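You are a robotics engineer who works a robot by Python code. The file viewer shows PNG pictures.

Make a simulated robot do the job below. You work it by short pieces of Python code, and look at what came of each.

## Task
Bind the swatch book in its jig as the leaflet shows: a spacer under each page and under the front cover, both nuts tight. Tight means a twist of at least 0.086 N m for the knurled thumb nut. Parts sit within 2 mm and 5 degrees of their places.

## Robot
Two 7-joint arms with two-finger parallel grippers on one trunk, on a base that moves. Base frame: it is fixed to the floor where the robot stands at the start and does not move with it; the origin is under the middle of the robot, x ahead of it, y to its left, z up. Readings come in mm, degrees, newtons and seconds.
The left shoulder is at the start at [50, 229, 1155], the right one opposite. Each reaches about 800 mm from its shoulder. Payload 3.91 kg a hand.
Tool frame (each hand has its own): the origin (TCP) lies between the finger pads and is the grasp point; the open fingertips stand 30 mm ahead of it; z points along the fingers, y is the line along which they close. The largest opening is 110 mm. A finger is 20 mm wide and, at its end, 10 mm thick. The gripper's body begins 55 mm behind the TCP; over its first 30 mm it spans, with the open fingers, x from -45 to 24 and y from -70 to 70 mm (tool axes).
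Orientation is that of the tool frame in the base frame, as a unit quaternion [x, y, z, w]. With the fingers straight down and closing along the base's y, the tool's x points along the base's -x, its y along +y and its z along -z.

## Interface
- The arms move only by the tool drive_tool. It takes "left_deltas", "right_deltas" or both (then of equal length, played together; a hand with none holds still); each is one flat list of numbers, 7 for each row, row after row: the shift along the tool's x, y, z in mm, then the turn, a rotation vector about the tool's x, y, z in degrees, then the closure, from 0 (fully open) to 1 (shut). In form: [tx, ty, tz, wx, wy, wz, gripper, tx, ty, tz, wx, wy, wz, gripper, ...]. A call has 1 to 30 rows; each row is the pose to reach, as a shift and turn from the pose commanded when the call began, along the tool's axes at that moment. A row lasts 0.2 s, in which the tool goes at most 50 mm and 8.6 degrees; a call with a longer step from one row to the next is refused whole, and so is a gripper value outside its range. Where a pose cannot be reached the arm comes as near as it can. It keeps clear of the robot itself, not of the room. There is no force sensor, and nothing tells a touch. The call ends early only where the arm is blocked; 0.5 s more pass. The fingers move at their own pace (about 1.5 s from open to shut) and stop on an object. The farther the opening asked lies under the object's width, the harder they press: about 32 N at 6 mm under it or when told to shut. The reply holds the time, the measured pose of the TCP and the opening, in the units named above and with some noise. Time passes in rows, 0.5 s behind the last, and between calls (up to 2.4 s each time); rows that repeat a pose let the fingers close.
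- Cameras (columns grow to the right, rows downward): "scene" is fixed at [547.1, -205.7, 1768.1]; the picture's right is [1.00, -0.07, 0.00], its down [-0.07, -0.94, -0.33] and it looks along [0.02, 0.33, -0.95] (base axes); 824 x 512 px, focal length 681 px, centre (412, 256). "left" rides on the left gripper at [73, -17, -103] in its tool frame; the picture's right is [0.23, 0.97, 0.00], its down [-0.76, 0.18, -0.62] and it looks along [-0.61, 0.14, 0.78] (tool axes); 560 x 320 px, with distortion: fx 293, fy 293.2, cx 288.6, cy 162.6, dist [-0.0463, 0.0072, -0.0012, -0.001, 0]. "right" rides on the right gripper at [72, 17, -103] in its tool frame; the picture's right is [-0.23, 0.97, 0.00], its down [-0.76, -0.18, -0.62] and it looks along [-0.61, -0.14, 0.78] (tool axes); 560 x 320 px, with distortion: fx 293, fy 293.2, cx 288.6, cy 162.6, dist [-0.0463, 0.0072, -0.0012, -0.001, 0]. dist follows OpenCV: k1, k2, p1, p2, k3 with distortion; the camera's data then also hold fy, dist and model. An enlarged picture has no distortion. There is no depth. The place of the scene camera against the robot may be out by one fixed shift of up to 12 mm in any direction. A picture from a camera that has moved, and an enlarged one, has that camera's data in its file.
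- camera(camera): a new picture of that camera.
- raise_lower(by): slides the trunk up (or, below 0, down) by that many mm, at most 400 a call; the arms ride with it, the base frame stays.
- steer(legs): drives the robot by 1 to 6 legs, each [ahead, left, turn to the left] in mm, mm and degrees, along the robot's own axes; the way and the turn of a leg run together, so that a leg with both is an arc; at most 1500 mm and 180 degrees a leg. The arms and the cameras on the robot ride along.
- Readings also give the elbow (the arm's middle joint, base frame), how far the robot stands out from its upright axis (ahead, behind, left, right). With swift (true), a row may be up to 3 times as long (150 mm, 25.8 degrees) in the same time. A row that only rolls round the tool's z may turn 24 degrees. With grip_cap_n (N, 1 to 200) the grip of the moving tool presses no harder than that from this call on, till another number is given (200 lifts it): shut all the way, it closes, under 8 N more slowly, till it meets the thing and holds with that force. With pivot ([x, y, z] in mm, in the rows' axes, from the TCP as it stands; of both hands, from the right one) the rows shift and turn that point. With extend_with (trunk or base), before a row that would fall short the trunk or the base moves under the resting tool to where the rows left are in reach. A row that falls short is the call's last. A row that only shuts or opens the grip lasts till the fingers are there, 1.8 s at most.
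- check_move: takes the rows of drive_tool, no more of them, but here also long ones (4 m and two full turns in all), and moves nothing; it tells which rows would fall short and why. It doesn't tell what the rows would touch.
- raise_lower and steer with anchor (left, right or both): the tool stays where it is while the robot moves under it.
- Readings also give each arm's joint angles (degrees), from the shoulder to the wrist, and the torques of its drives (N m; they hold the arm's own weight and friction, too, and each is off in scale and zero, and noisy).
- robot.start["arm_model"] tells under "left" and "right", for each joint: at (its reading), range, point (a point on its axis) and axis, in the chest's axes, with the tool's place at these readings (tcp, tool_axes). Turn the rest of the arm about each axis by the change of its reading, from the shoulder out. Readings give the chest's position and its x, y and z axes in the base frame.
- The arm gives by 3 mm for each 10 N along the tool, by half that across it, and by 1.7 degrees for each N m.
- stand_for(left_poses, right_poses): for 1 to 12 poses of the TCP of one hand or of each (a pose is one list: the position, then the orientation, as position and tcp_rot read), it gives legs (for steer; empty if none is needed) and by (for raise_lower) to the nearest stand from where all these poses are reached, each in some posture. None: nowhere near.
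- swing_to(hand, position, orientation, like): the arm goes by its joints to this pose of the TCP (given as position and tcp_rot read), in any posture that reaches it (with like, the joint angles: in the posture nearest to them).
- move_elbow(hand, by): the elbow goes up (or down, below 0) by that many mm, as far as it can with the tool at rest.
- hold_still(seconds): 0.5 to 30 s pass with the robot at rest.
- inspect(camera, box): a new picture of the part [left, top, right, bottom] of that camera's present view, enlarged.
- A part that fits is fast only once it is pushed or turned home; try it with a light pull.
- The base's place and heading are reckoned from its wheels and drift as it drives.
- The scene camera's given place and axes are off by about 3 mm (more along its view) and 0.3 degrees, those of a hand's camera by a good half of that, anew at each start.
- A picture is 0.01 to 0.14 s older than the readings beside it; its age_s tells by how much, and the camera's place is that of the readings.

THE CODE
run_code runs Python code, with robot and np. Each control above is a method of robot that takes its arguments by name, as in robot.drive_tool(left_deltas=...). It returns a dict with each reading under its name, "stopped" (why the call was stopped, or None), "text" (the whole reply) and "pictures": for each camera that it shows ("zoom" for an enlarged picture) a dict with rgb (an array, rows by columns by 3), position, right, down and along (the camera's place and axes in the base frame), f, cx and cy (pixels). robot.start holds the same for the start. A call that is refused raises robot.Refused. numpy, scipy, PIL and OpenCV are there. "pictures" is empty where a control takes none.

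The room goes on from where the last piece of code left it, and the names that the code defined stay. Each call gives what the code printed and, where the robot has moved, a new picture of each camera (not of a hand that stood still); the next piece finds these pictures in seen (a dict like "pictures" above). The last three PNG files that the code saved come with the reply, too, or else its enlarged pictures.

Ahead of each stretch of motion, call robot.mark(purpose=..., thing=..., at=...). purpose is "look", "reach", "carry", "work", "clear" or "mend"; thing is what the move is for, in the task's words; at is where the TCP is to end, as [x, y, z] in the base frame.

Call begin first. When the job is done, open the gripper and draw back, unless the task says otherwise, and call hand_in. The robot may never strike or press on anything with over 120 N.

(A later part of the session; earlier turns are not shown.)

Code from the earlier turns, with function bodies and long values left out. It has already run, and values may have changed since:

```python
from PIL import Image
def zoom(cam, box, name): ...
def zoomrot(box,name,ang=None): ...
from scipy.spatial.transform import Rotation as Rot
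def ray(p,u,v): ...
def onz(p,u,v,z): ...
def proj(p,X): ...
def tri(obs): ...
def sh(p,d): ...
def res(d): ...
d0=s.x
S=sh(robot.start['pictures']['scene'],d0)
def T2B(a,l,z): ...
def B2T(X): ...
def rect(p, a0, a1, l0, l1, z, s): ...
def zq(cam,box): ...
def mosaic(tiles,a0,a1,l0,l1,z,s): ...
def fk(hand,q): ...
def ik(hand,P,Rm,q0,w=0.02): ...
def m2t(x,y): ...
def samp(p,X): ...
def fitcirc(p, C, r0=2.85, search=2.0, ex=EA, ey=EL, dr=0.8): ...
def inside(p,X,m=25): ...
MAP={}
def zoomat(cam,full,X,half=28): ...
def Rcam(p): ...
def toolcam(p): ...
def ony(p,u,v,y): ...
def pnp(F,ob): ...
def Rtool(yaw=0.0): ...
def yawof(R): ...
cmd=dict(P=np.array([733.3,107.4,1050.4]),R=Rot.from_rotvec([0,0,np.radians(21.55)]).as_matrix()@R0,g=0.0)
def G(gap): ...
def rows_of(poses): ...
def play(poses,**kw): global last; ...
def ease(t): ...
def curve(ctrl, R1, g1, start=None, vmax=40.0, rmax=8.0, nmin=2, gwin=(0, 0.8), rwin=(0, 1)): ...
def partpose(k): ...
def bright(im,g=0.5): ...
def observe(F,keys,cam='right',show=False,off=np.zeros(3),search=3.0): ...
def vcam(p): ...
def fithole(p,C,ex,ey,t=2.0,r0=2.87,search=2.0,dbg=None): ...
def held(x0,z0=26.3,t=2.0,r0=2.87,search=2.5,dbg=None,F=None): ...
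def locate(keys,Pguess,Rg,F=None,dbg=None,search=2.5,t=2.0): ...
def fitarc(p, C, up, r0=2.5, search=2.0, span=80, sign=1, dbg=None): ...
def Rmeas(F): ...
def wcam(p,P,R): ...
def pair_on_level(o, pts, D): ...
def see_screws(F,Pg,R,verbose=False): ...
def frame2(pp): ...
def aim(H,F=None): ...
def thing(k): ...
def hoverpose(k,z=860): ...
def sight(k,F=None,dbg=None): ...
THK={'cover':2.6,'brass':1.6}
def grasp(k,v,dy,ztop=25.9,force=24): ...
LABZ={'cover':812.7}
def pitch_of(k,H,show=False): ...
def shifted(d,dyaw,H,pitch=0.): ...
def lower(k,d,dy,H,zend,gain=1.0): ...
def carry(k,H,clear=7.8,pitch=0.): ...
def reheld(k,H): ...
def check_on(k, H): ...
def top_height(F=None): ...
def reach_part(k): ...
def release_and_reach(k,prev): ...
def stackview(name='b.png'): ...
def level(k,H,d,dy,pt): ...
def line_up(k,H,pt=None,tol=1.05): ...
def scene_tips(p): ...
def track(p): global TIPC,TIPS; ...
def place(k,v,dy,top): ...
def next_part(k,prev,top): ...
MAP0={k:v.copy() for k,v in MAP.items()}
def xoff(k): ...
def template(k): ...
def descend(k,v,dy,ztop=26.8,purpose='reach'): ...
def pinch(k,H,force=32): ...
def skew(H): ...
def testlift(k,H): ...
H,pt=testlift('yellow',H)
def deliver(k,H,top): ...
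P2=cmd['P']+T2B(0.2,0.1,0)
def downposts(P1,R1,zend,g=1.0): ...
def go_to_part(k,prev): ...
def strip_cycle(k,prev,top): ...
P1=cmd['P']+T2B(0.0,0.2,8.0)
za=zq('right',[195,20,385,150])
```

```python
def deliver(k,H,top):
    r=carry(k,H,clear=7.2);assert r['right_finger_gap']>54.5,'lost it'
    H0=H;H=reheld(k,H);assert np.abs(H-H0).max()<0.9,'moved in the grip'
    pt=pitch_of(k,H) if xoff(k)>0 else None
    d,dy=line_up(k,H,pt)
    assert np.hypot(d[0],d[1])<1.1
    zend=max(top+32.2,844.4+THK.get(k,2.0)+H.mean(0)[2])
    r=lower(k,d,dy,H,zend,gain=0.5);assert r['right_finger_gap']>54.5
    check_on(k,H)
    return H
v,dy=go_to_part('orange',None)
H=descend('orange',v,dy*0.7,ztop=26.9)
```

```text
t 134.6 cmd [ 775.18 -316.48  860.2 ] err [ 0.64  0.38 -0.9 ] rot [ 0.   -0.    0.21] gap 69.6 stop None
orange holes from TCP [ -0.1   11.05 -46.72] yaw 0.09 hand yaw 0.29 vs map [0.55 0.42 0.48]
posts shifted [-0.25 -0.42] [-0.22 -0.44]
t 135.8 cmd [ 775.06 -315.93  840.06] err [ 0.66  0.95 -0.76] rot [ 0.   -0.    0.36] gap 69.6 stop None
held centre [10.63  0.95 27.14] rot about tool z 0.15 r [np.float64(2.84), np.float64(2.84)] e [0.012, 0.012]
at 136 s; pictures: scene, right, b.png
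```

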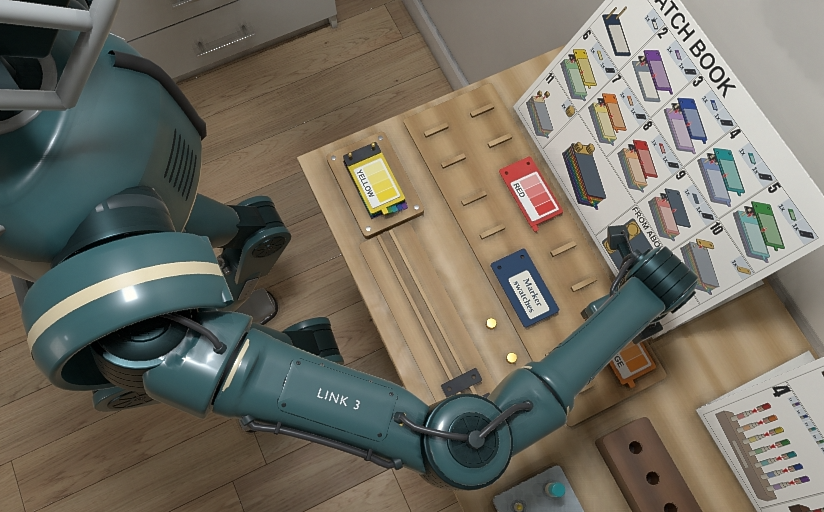

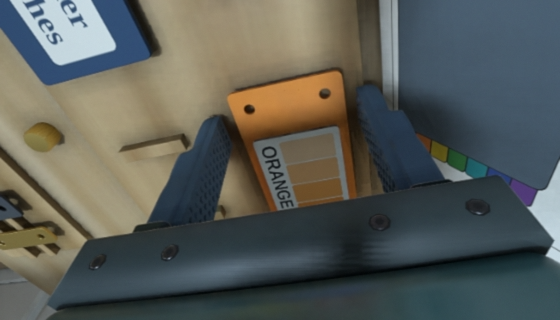

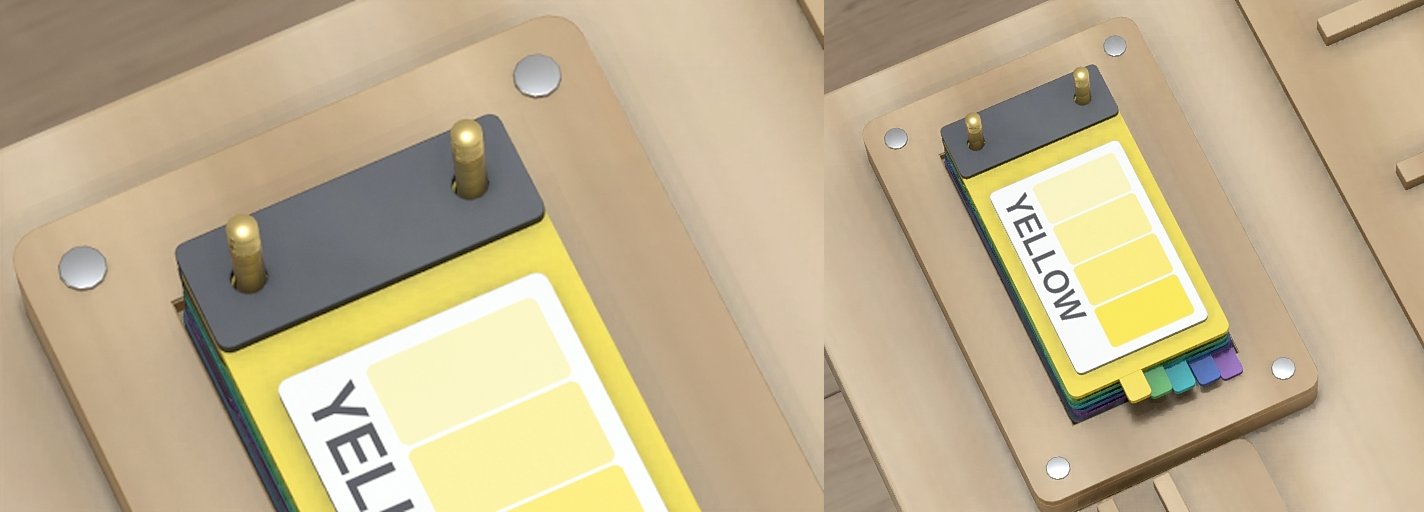

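```python
def pinch(k,H,force=32):
    e=H.mean(0)[1]+0.16;P=cmd['P'].copy();R=cmd['R'].copy();rows=[]
    if abs(e)>0.5:
        P=P+R[:,1]*e*0.9;rows=[(P,R,cmd['g']+0.03)]
    r=play(rows+[(P,R,1.0)],grip_cap_n=force)
    assert 54.5<r['right_finger_gap']<59,r['right_finger_gap']
    return reheld(k,H)
H=pinch('orange',H);assert abs(skew(H))<1.05
H,pt=testlift('orange',H);assert abs(pt)<2
H=deliver('orange',H,834.2)
```

```text
t 137.3 cmd [ 776.06 -315.93  840.06] err [ 0.35  1.32 -0.36] rot [ 0.06 -0.09  0.1 ] gap 55.0 stop None
held centre [10.13 -0.04 27.36] rot about tool z 1.21 r [np.float64(2.85), np.float64(2.82)] e [0.016, 0.018]
Traceback (most recent call last):
  File "code60", line 8, in <module>
    H=pinch('orange',H);assert abs(skew(H))<1.05
                               ^^^^^^^^^^^^^^^^^
AssertionError
at 137 s; pictures: scene, right, 537_zoom.png, 538_zoom.png
```

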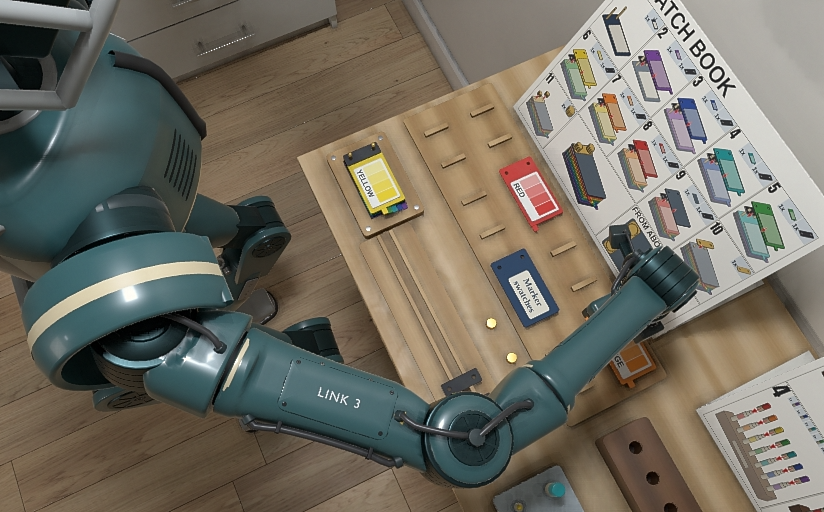

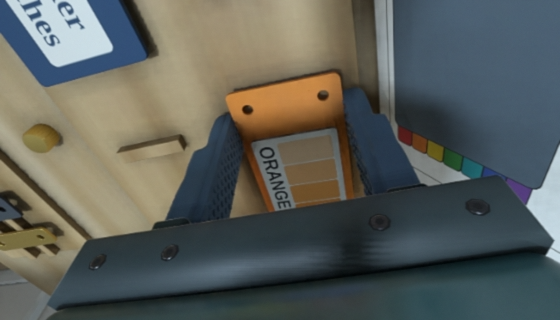

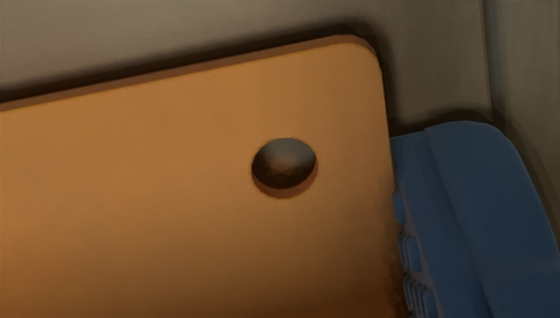

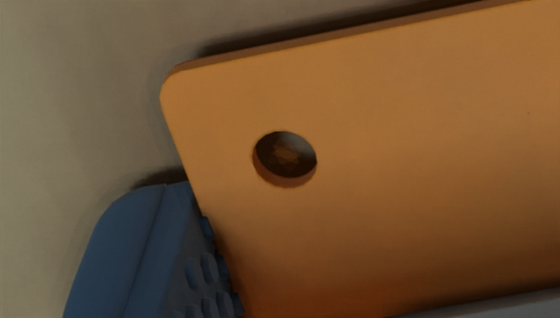

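```python
def regrip(k,H):
    R=cmd['R']@Rot.from_rotvec([0,0,np.radians(skew(H))]).as_matrix();P=cmd['P'].copy()
    robot.mark(purpose='mend',thing=thing(k),at=P.tolist())
    r=play([(P,cmd['R'].copy(),G(62)),(P,R,G(62)),(P,R,1.0)],grip_cap_n=32)
    assert 54.5<r['right_finger_gap']<59
    return reheld(k,H)
H=regrip('orange',H);assert abs(skew(H))<1.05
H,pt=testlift('orange',H);assert abs(pt)<2
H=deliver('orange',H,834.2)
```

```text
t 138.8 cmd [ 776.06 -315.93  840.06] err [0.78 0.51 0.54] rot [ 0.   -0.    0.08] gap 55.0 stop None
held centre [11.27 -0.25 27.23] rot about tool z -0.93 r [np.float64(2.84), np.float64(2.84)] e [0.012, 0.012]
t 139.8 cmd [ 776.06 -315.93  854.06] err [-0.02 -0.15 -0.76] rot [-0.06  0.1   0.08] gap 55.0 stop None
held centre [11.24 -0.26 27.26] rot about tool z -0.9 r [np.float64(2.84), np.float64(2.84)] e [0.013, 0.011]
pitch (tail down) 0.19 dy -0.02 drz 0.11 match 1.0
t 143.6 cmd [567.13  57.56 884.16] err [-0.22  0.31 -2.76] rot [-0.1  -0.06  0.27] gap 55.0 stop None
held centre [11.28 -0.25 27.3 ] rot about tool z -0.9 r [np.float64(2.84), np.float64(2.84)] e [0.012, 0.013]
pitch (tail down) 0.14 dy -0.07 drz 0.07 match 0.99
tips-holes (ahead,left,z) [-0.    1.01 -5.96] dyaw -0.0 tcp-cmd [ 3.73  0.03 -1.17] rot [-0.18  0.02  0.18]
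t 144.6 cmd [567.13  58.07 873.7 ] err [ 0.77  0.38 -1.4 ] rot [-0.1  -0.06  0.27] gap 55.0 stop None
tips-holes (ahead,left,z) [-0.18 -0.34  3.77] dyaw -0.03 tcp-cmd [ 3.97  0.9  -0.42] rot [-0.23  0.01  0.29]
at 145 s; pictures: scene, right, a.png
```

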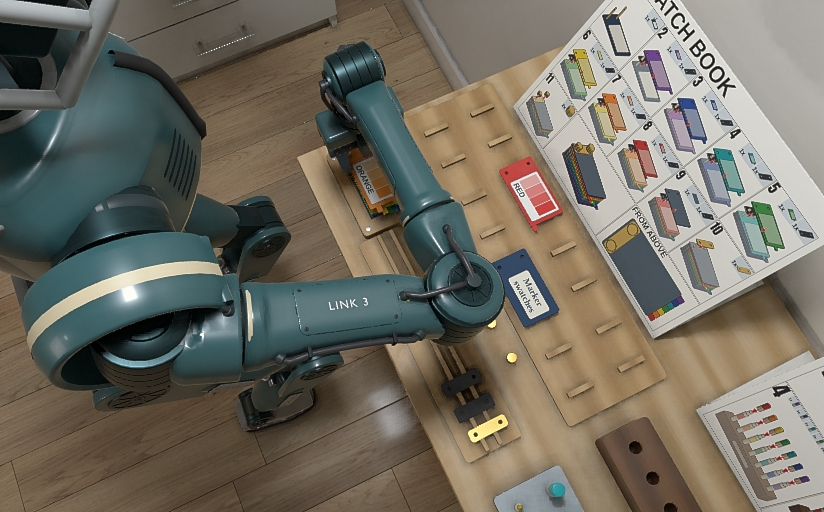

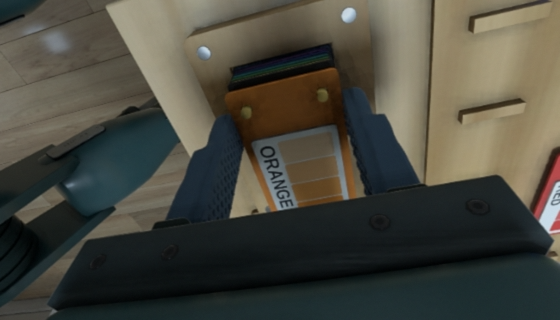

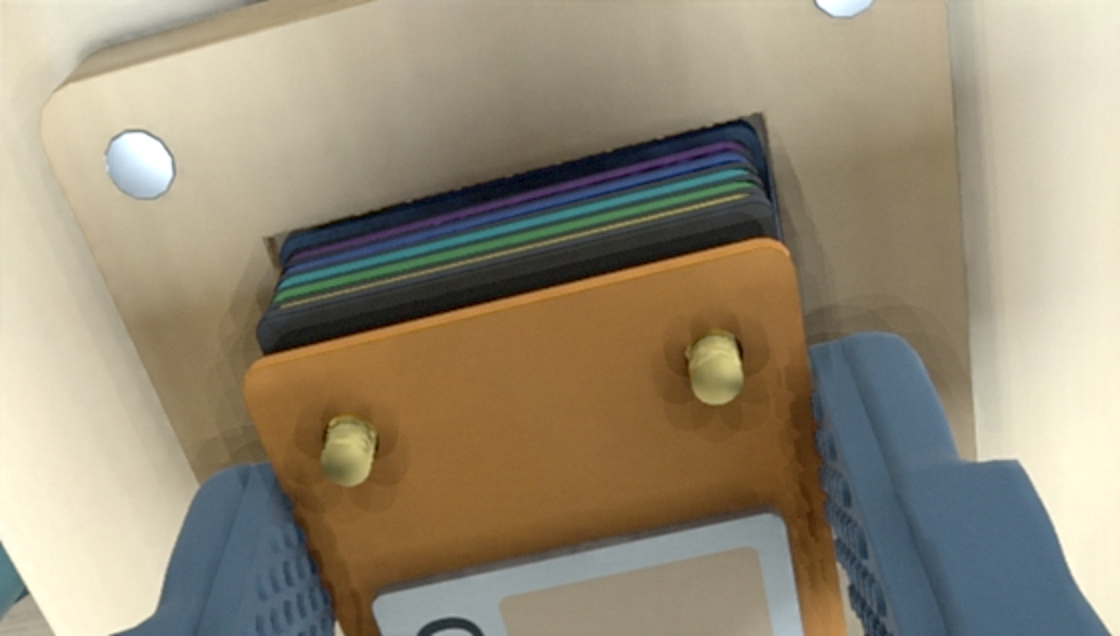

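```python
def letgo(k):
    robot.mark(purpose='clear',thing=thing(k),at=cmd['P'].tolist())
    play([(cmd['P'].copy(),cmd['R'].copy(),G(71 if k=='cover' else 69))])
    za=zq('right',[195,20,385,150]);Image.fromarray(bright(za['rgb'],0.7)).resize((1120,636)).save('a.png')
letgo('orange')
```

```text
t 145.2 cmd [567.13  58.07 873.7 ] err [ 0.82  0.25 -1.4 ] rot [-0.1  -0.06  0.27] gap 69.3 stop None
at 145 s; pictures: scene, right, a.png
```

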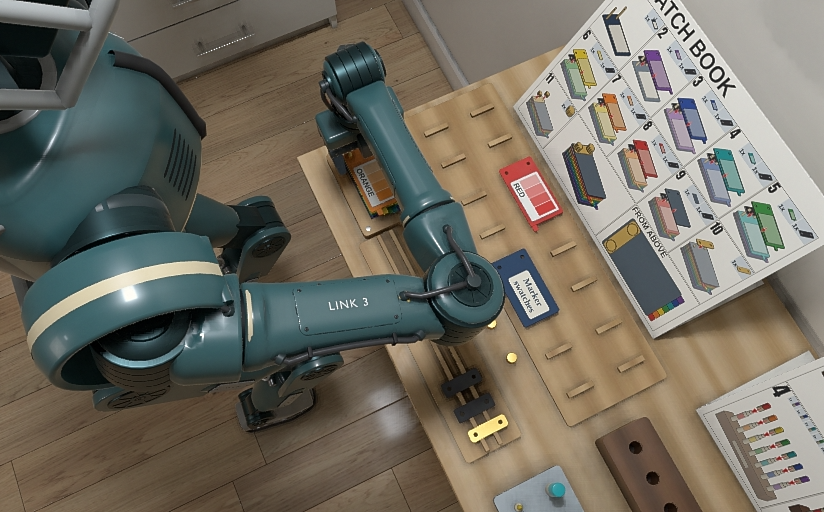

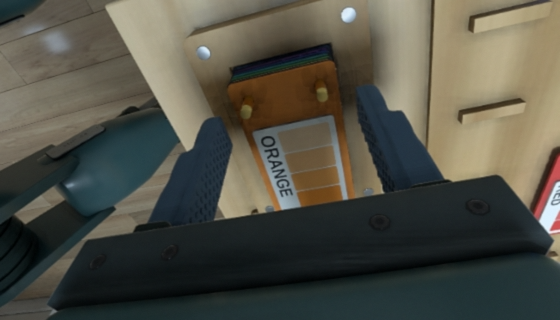

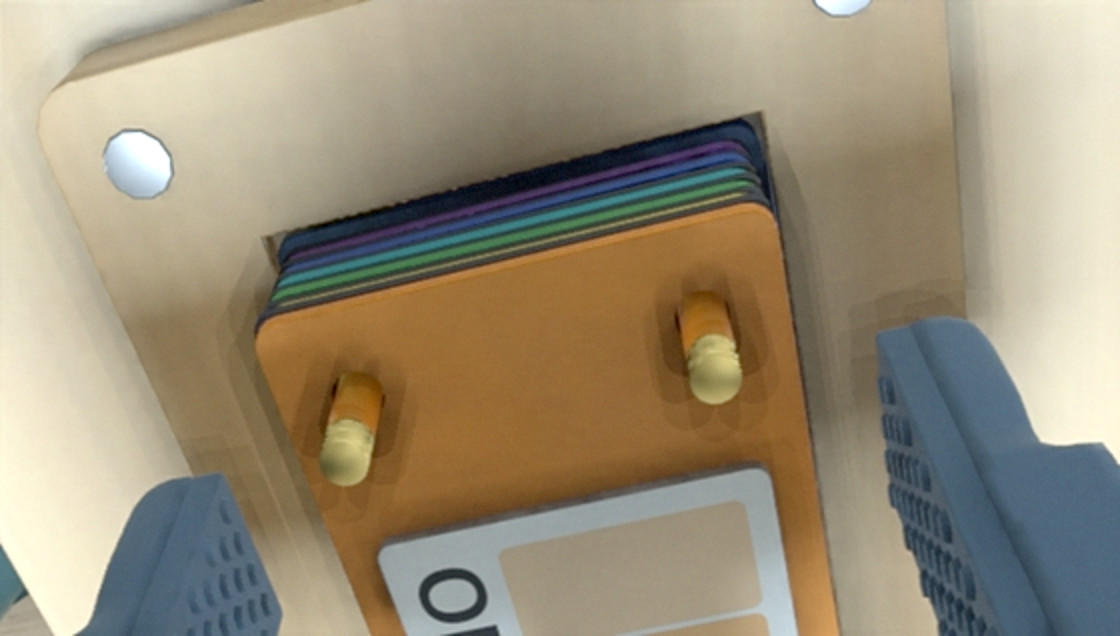

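```python
H=strip_cycle('s6',None,836.2)
letgo('s6')
```

```text
t 148.5 cmd [ 548.37 -301.29  860.2 ] err [ 0.76 -0.34 -1.5 ] rot [0.12 0.22 0.29] gap 69.3 stop None
s6 holes from TCP [  0.64   1.64 -47.44] yaw 0.69 hand yaw 0.92 vs map [ 0.68  0.6  -0.06]
posts shifted [-0.26 -0.38] [-0.22 -0.41]
t 150.4 cmd [ 549.01 -299.65  839.35] err [ 1.15 -0.45 -0.45] rot [0.03 0.16 0.43] gap 55.5 stop None
held centre [ 0.08 -0.15 26.52] rot about tool z 0.06 r [np.float64(2.95), np.float64(2.93)] e [0.026, 0.046]
t 153.8 cmd [567.22  68.77 883.42] err [-0.83  0.82 -1.72] rot [ 0.06 -0.09  0.45] gap 55.5 stop None
held centre [ 0.06 -0.15 26.42] rot about tool z 0.11 r [np.float64(2.85), np.float64(2.84)] e [0.012, 0.012]
tips-holes (ahead,left,z) [-0.24 -0.52 -6.69] dyaw -0.21 tcp-cmd [ 3.94  1.65 -0.61] rot [-0.23  0.02  0.43]
t 154.9 cmd [567.1   68.5  872.82] err [ 0.22  1.25 -1.22] rot [ 0.   -0.   -0.01] gap 55.5 stop None
tips-holes (ahead,left,z) [-0.58  0.21  3.68] dyaw 0.27 tcp-cmd [ 4.42  1.12 -0.38] rot [-0.12  0.04  0.07]
t 155.5 cmd [567.1   68.5  872.82] err [ 0.22  1.25 -1.32] rot [ 0.   -0.   -0.01] gap 69.5 stop None
at 156 s; pictures: scene, right, b.png, a.png
```

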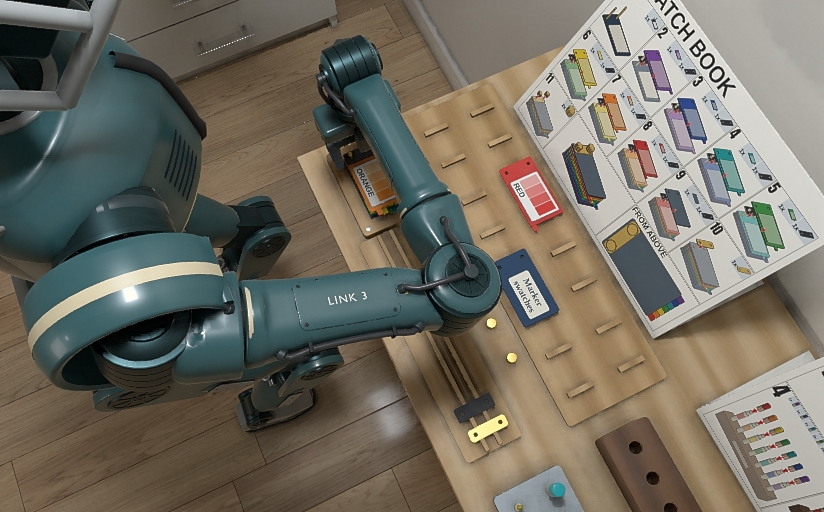

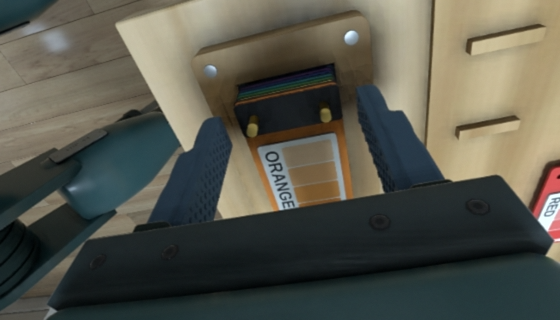

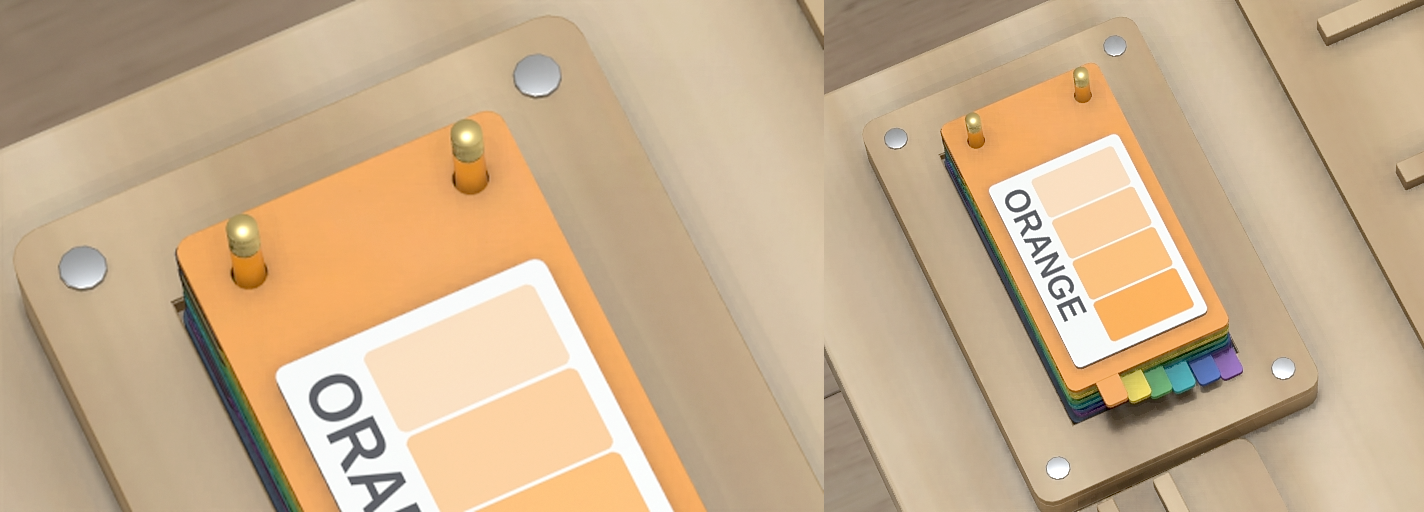

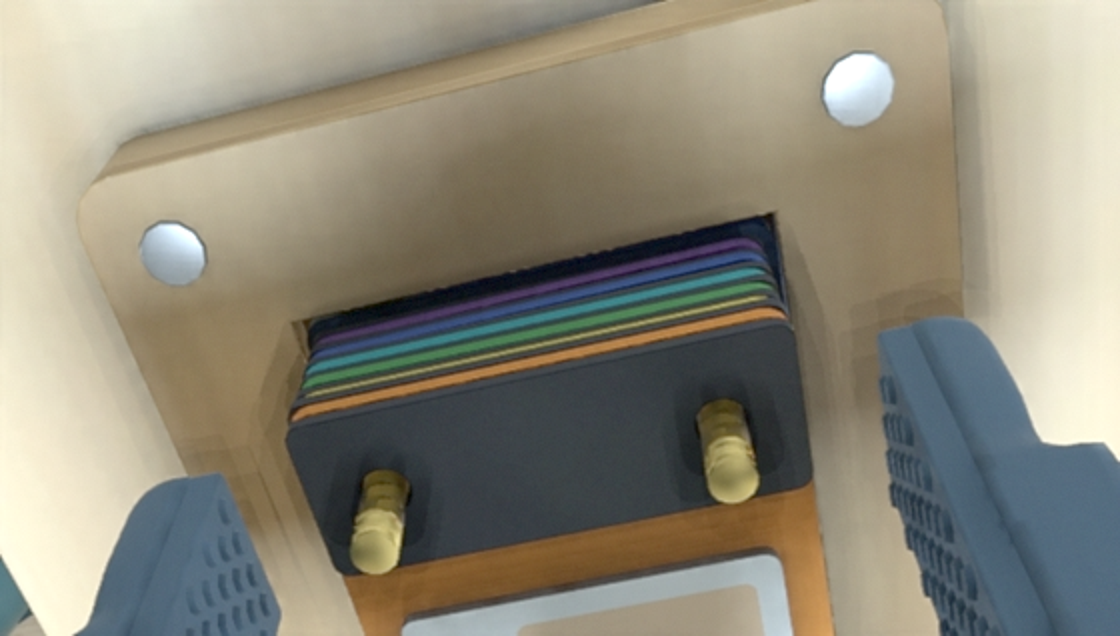

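```python
def pinch(k,H,force=32):
    e=H.mean(0)[1]+0.16;P=cmd['P'].copy();R=cmd['R'].copy();rows=[]
    if abs(e)>0.6:
        P=P+R[:,1]*e*0.6;rows=[(P,R,cmd['g']+0.03)]
    r=play(rows+[(P,R,1.0)],grip_cap_n=force)
    assert 54.5<r['right_finger_gap']<59,r['right_finger_gap']
    return reheld(k,H)
def regrip(k,H):
    R=cmd['R']@Rot.from_rotvec([0,0,np.radians(skew(H)*0.6)]).as_matrix();P=cmd['P'].copy()
    robot.mark(purpose='mend',thing=thing(k),at=P.tolist())
    r=play([(P,cmd['R'].copy(),G(64)),(P,R,G(64)),(P,R,1.0)],grip_cap_n=32)
    assert 54.5<r['right_finger_gap']<59
    return reheld(k,H)
v,dy=go_to_part('red',None)
H=descend('red',v,dy*0.7,ztop=26.9)
H=pinch('red',H);assert abs(skew(H))<1.1 and 25.9<H.mean(0)[2]<28
H,pt=testlift('red',H);assert abs(pt)<2
H=deliver('red',H,838.2)
letgo('red')
```

```text
t 158.2 cmd [775.17 -56.52 860.2 ] err [-0.31 -2.04 -2.4 ] rot [-0.06  0.09 -0.2 ] gap 69.5 stop None
red holes from TCP [ -0.15  12.75 -45.31] yaw 0.08 hand yaw -0.11 vs map [0.33 1.06 1.16]
posts shifted [-0.08 -0.34] [-0.02 -0.24]
t 159.2 cmd [775.05 -54.27 841.04] err [ 0.63 -0.85 -1.74] rot [-0.    0.    0.15] gap 69.5 stop None
held centre [ 9.66 -0.36 28.04] rot about tool z 0.28 r [np.float64(2.83), np.float64(2.83)] e [0.012, 0.012]
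t 160.3 cmd [775.05 -54.27 841.04] err [ 0.54 -0.81 -1.84] rot [-0.    0.    0.15] gap 55.2 stop None
held centre [ 9.4  -0.07 27.81] rot about tool z 0.85 r [np.float64(2.83), np.float64(2.82)] e [0.013, 0.014]
t 161.4 cmd [775.05 -54.27 855.04] err [0.48 0.4  0.06] rot [0.03 0.16 0.15] gap 55.2 stop None
held centre [ 9.37 -0.08 27.85] rot about tool z 0.87 r [np.float64(2.85), np.float64(2.84)] e [0.011, 0.013]
pitch (tail down) 0.23 dy 0.14 drz -0.08 match 0.99
t 163.7 cmd [567.46  59.58 884.75] err [-1.04  1.39  0.45] rot [0.09 0.07 0.06] gap 55.2 stop None
held centre [ 9.4  -0.07 27.87] rot about tool z 0.83 r [np.float64(2.83), np.float64(2.81)] e [0.013, 0.012]
pitch (tail down) 0.21 dy 0.12 drz -0.04 match 0.98
tips-holes (ahead,left,z) [ 0.68 -0.63 -7.44] dyaw -0.16 tcp-cmd [2.92 1.63 0.27] rot [-0.06 -0.08  0.01]
t 165.0 cmd [567.78  59.27 874.27] err [-1.06  0.29 -1.37] rot [ 0.16 -0.03  0.15] gap 55.2 stop None
tips-holes (ahead,left,z) [0.53 0.24 3.64] dyaw -0.13 tcp-cmd [ 2.91  1.05 -0.34] rot [-0.   -0.01  0.31]
t 165.9 cmd [567.78  59.27 874.27] err [-1.12  0.42 -1.37] rot [0.09 0.06 0.15] gap 69.2 stop None
at 166 s; pictures: scene, right, b.png, a.png
```

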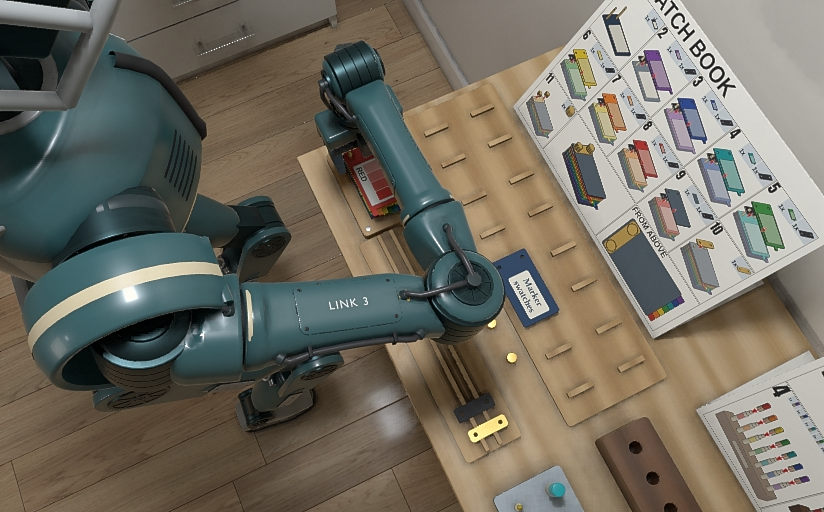

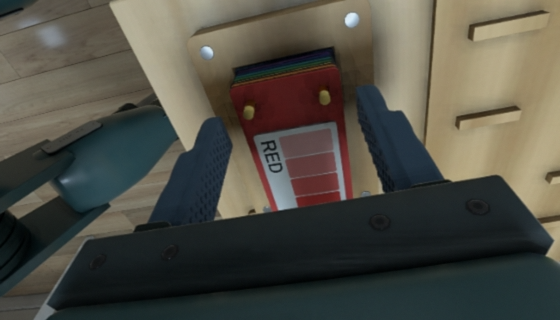

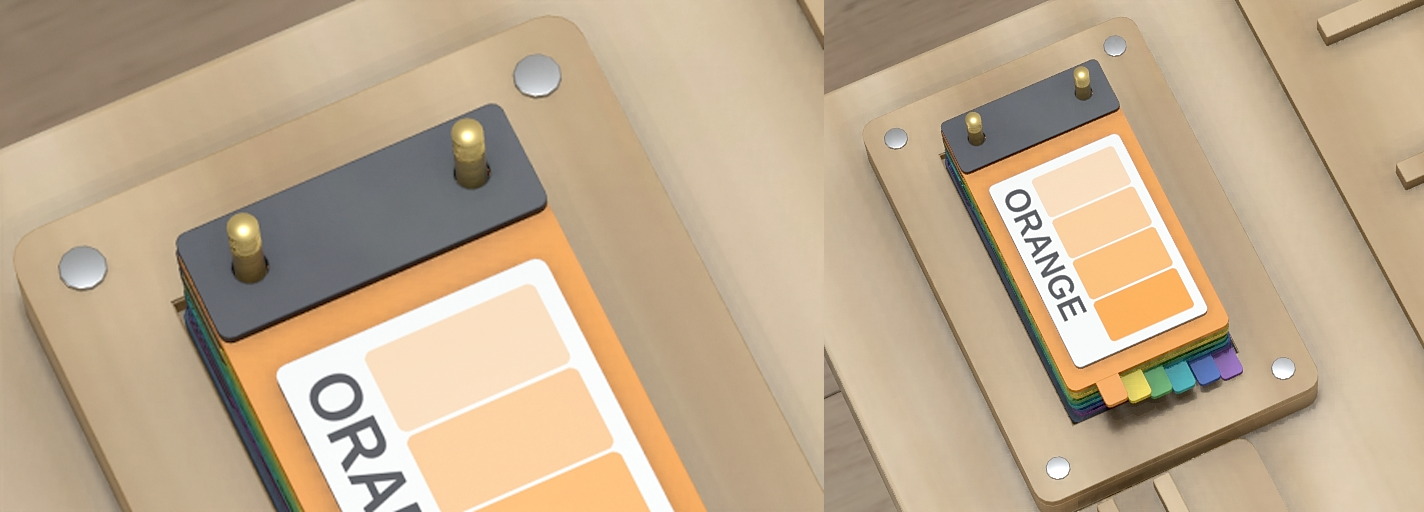

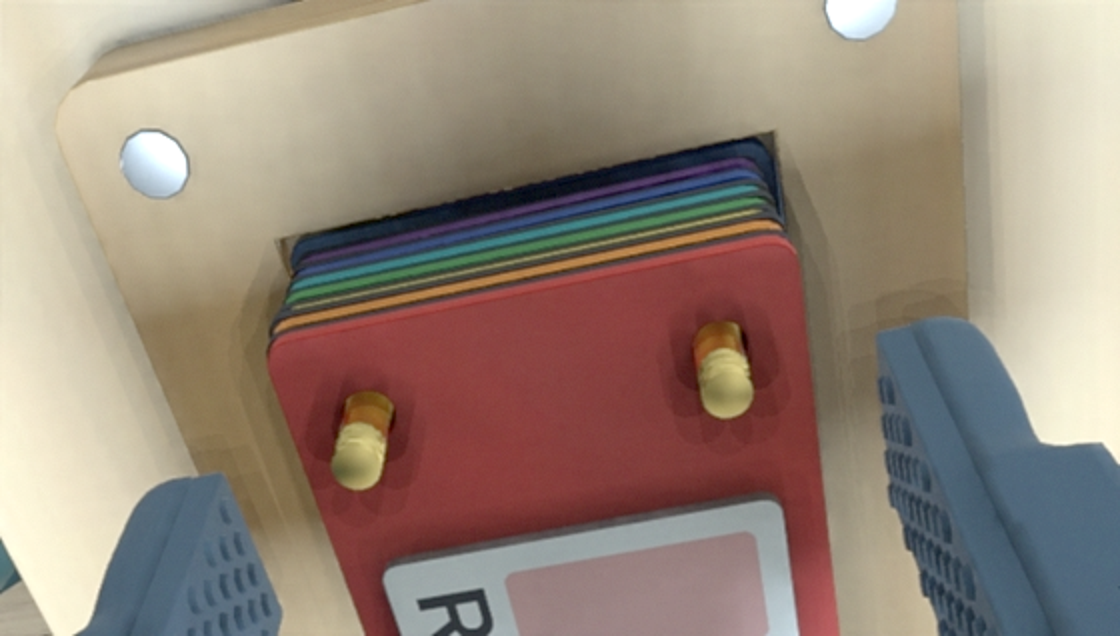

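```python
H=strip_cycle('s7',None,840.2)
letgo('s7')
```

```text
t 169.6 cmd [ 548.82 -339.26  860.2 ] err [-0.59 -0.73  0.8 ] rot [0.09 0.07 0.1 ] gap 69.2 stop None
s7 holes from TCP [  2.12   2.58 -47.91] yaw 0.68 hand yaw 0.82 vs map [1.78 1.69 1.02]
posts shifted [-0.25 -0.36] [-0.21 -0.37]
t 171.5 cmd [ 550.94 -336.68  839.02] err [-0.04  0.15 -0.52] rot [0.09 0.06 0.18] gap 55.4 stop None
held centre [-2.09 -0.14 26.11] rot about tool z 0.3 r [np.float64(2.93), np.float64(2.9)] e [0.034, 0.035]
t 175.1 cmd [567.21  70.97 883.01] err [-2.21 -1.37  0.29] rot [ 0.06 -0.09  0.12] gap 55.4 stop None
held centre [-2.13 -0.15 26.08] rot about tool z 0.4 r [np.float64(2.86), np.float64(2.83)] e [0.013, 0.012]
tips-holes (ahead,left,z) [ 1.12  0.44 -5.94] dyaw 0.15 tcp-cmd [ 2.61  0.59 -1.28] rot [0.01 0.01 0.15]
t 176.0 cmd [567.88  71.23 883.26] err [-0.4  -0.25 -0.76] rot [ 0.   -0.    0.06] gap 55.4 stop None
tips-holes (ahead,left,z) [-1.08  0.39 -6.93] dyaw 0.12 tcp-cmd [ 4.1   0.37 -0.54] rot [ 0.03 -0.06  0.1 ]
t 176.6 cmd [567.23  71.46 882.53] err [-0.4  -0.76 -1.03] rot [ 0.06 -0.09  0.01] gap 55.4 stop None
tips-holes (ahead,left,z) [-0.18  0.18 -5.98] dyaw 0.17 tcp-cmd [ 3.88  0.39 -0.77] rot [-0.07 -0.05  0.08]
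t 177.7 cmd [567.14  71.55 872.48] err [-0.07  0.56  0.22] rot [ 0.   -0.   -0.07] gap 55.4 stop None
tips-holes (ahead,left,z) [-0.14 -0.09  3.54] dyaw 0.18 tcp-cmd [ 3.87  0.53 -0.24] rot [ 0.02 -0.1  -0.12]
t 178.3 cmd [567.14  71.55 872.48] err [-0.16  0.6   0.22] rot [ 0.   -0.   -0.07] gap 69.7 stop None
at 178 s; pictures: scene, right, b.png, a.png
```

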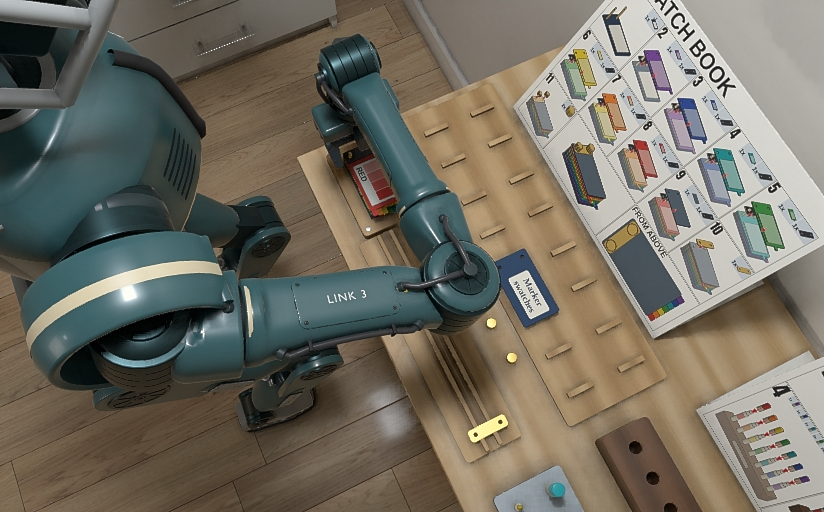

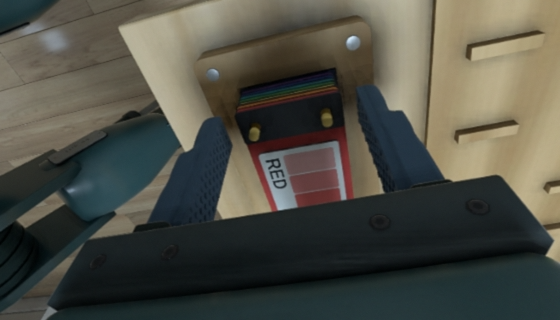

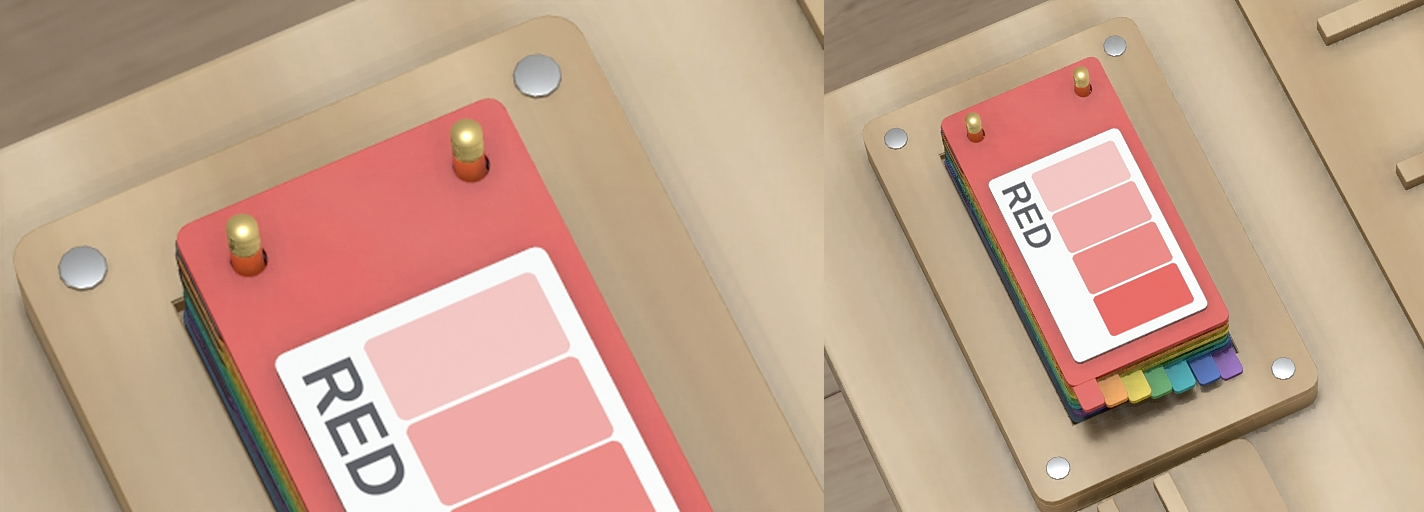

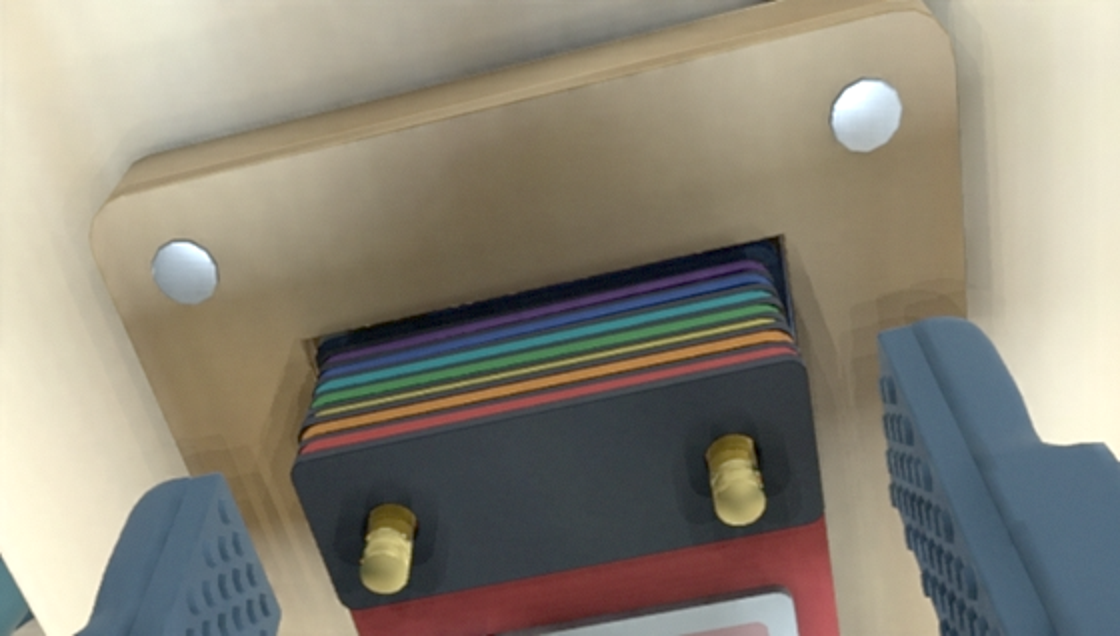

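```python
THK['cover']=3.0;LABZ['cover']=813.0
MAP['cover']=np.array([onz(S,*proj(S,X)[0],813.0) for X in MAP0['cover']]);MAP0['cover']=MAP['cover'].copy();print(partpose('cover'))
v,dy=go_to_part('cover',None)
H=descend('cover',v,dy*0.7,ztop=25.9)
H=pinch('cover',H);assert abs(skew(H))<1.1 and 24.5<H.mean(0)[2]<27.5
H,pt=testlift('cover',H)
```

```text
(array([ 697.75, -174.93,  813.  ]), np.float64(0.029258843534414374))
t 181.2 cmd [ 693.25 -186.58  860.2 ] err [-0.79  1.15  0.7 ] rot [-0.16  0.03  0.39] gap 70.4 stop None
cover holes from TCP [  0.63  10.85 -47.91] yaw 0.11 hand yaw 0.39 vs map [ 0.47 -0.86  0.38]
posts shifted [-0.26 -0.35] [-0.22 -0.36]
t 182.1 cmd [ 693.85 -186.23  838.52] err [-0.68  0.41 -1.32] rot [-0.16  0.03 -0.08] gap 70.4 stop None
held centre [10.67 -0.41 24.88] rot about tool z -0.26 r [np.float64(2.8), np.float64(2.79)] e [0.012, 0.013]
t 183.2 cmd [ 693.85 -186.23  838.52] err [-0.64 -0.04 -1.22] rot [ 0.1  -0.35  0.01] gap 56.8 stop None
held centre [10.5  -0.11 24.8 ] rot about tool z 0.41 r [np.float64(2.82), np.float64(2.81)] e [0.014, 0.013]
t 184.1 cmd [ 693.85 -186.23  852.52] err [ 0.55 -0.29 -0.32] rot [ 0.1  -0.35  0.01] gap 56.8 stop None
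held centre [10.52 -0.13 24.71] rot about tool z 0.39 r [np.float64(2.82), np.float64(2.85)] e [0.018, 0.013]
pitch (tail down) 0.05 dy 0.17 drz 0.03 match 0.99
at 184 s; pictures: scene, right, b.png
```

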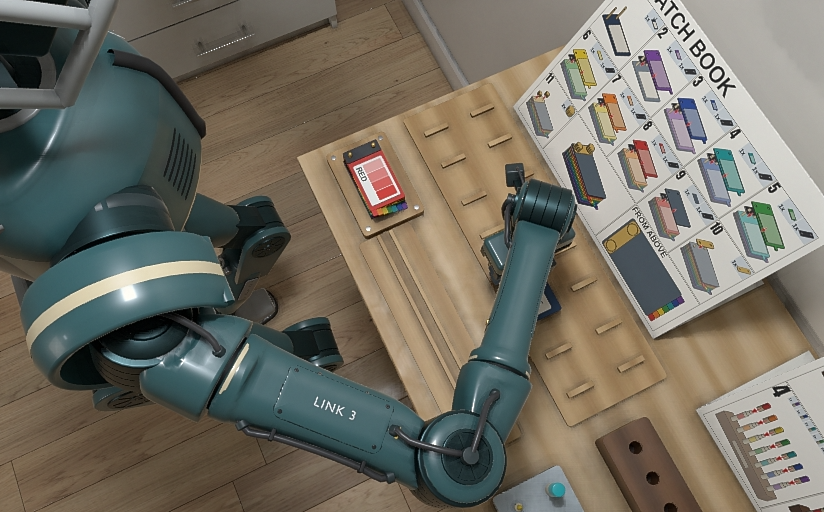

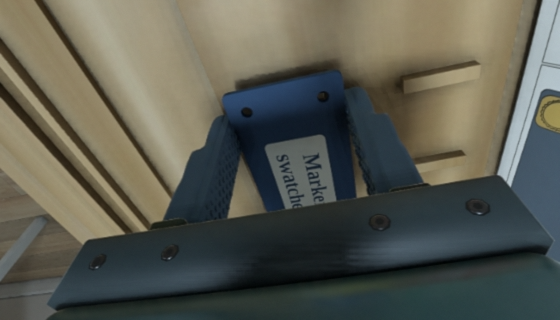

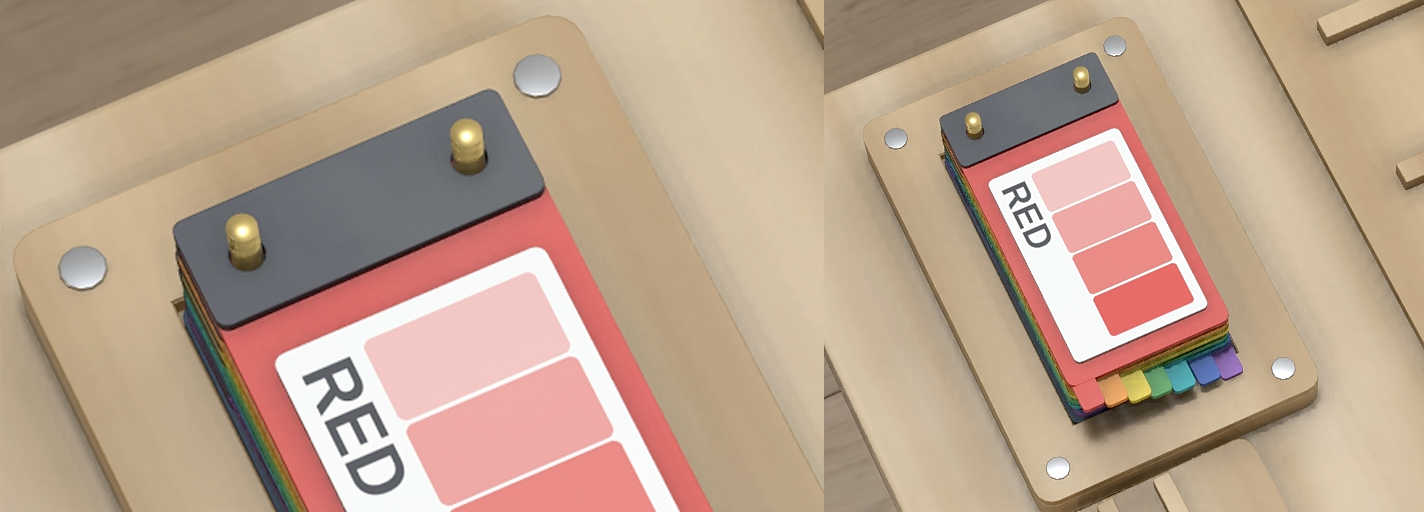

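```python
H=deliver('cover',H,841.0)
letgo('cover')
```

```text
t 186.8 cmd [567.24  58.37 882.61] err [ 0.47  0.16 -0.91] rot [ 0.16 -0.03  0.03] gap 56.8 stop None
held centre [10.5  -0.12 24.84] rot about tool z 0.41 r [np.float64(2.81), np.float64(2.8)] e [0.013, 0.012]
pitch (tail down) -0.05 dy 0.19 drz 0.04 match 0.99
tips-holes (ahead,left,z) [-0.36  0.27 -8.08] dyaw 0.16 tcp-cmd [4.09 0.73 0.  ] rot [0.04 0.07 0.04]
t 188.0 cmd [567.08  58.5  873.2 ] err [-0.41  0.11 -0.3 ] rot [ 0.25  0.03 -0.05] gap 56.8 stop None
tips-holes (ahead,left,z) [-0.58  0.01  1.73] dyaw 0.19 tcp-cmd [ 4.49  0.86 -0.39] rot [ 0.02  0.04 -0.02]
t 188.5 cmd [567.08  58.5  873.2 ] err [-0.41  0.11 -0.4 ] rot [ 0.25  0.03 -0.05] gap 71.1 stop None
at 189 s; pictures: scene, right, a.png
```

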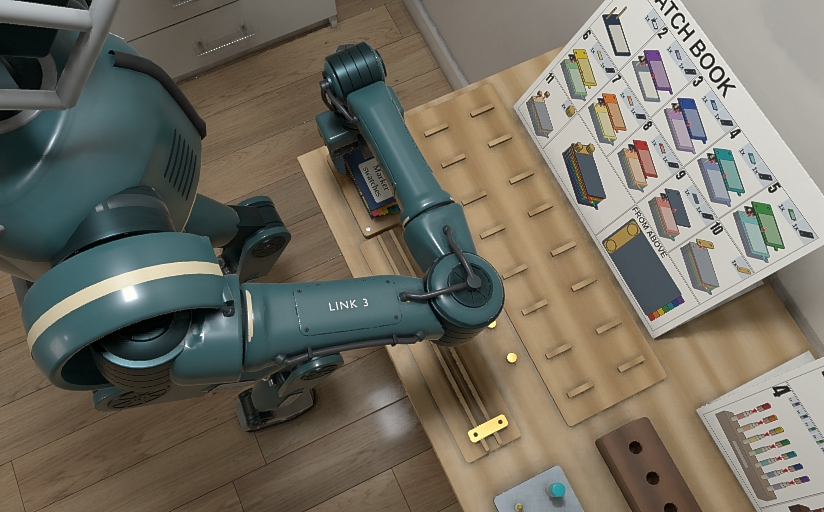

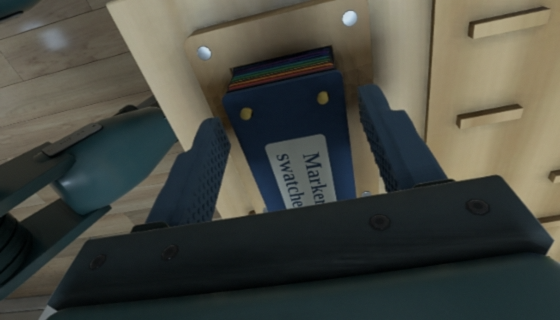

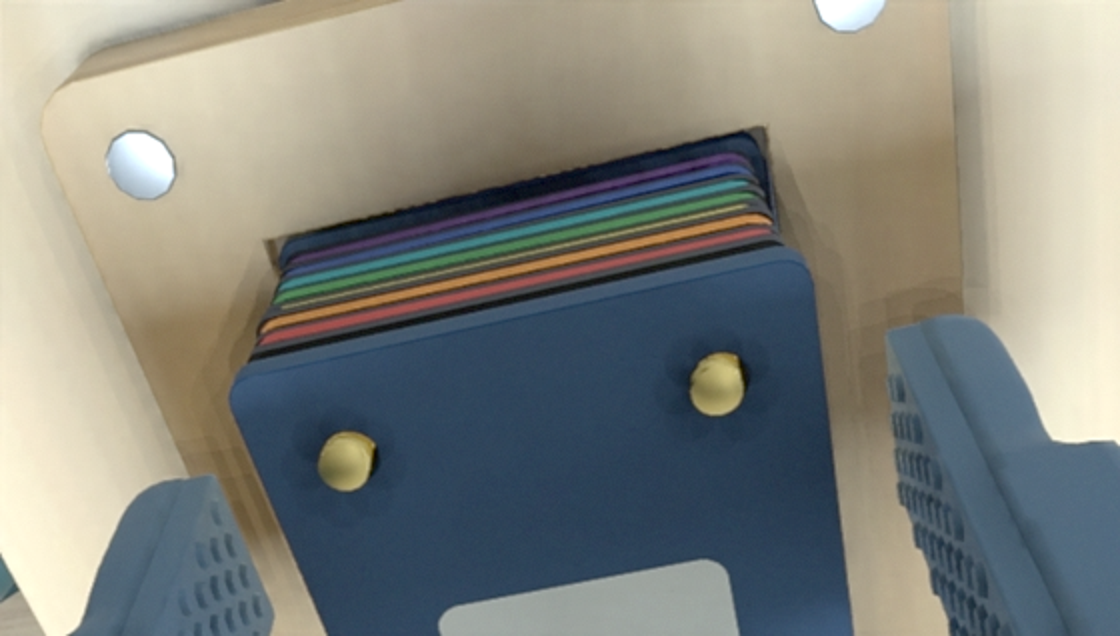

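```python
zz=vcam(zq('right',[215,62,365,147]))
def rect_tool(p,z,x0=-25,x1=35,y0=-40,y1=40,s=14):
    xx,yy=np.meshgrid(x1-(np.arange(int((x1-x0)*s))+.5)/s,y0+(np.arange(int((y1-y0)*s))+.5)/s,indexing='ij')
    return np.clip(samp(p,np.stack([xx,yy,np.full_like(xx,z)],-1)),0,255).astype(np.uint8)
Image.fromarray(bright(rect_tool(zz,24.8),0.6)).save('a.png')
pitch_of('cover',H)
zb=sh(zq('scene',[335,135,425,225]),d0);Image.fromarray(bright(zb['rgb'],0.6)).save('b.png')
aim(H)
```

```text
pitch (tail down) 1.51 dy 0.12 drz -0.19 match 0.99
tips-holes (ahead,left,z) [-0.55 -0.04  1.79] dyaw 0.19 tcp-cmd [ 4.46  0.91 -0.46] rot [ 0.04  0.06 -0.02]
at 189 s; pictures: a.png, b.png
```

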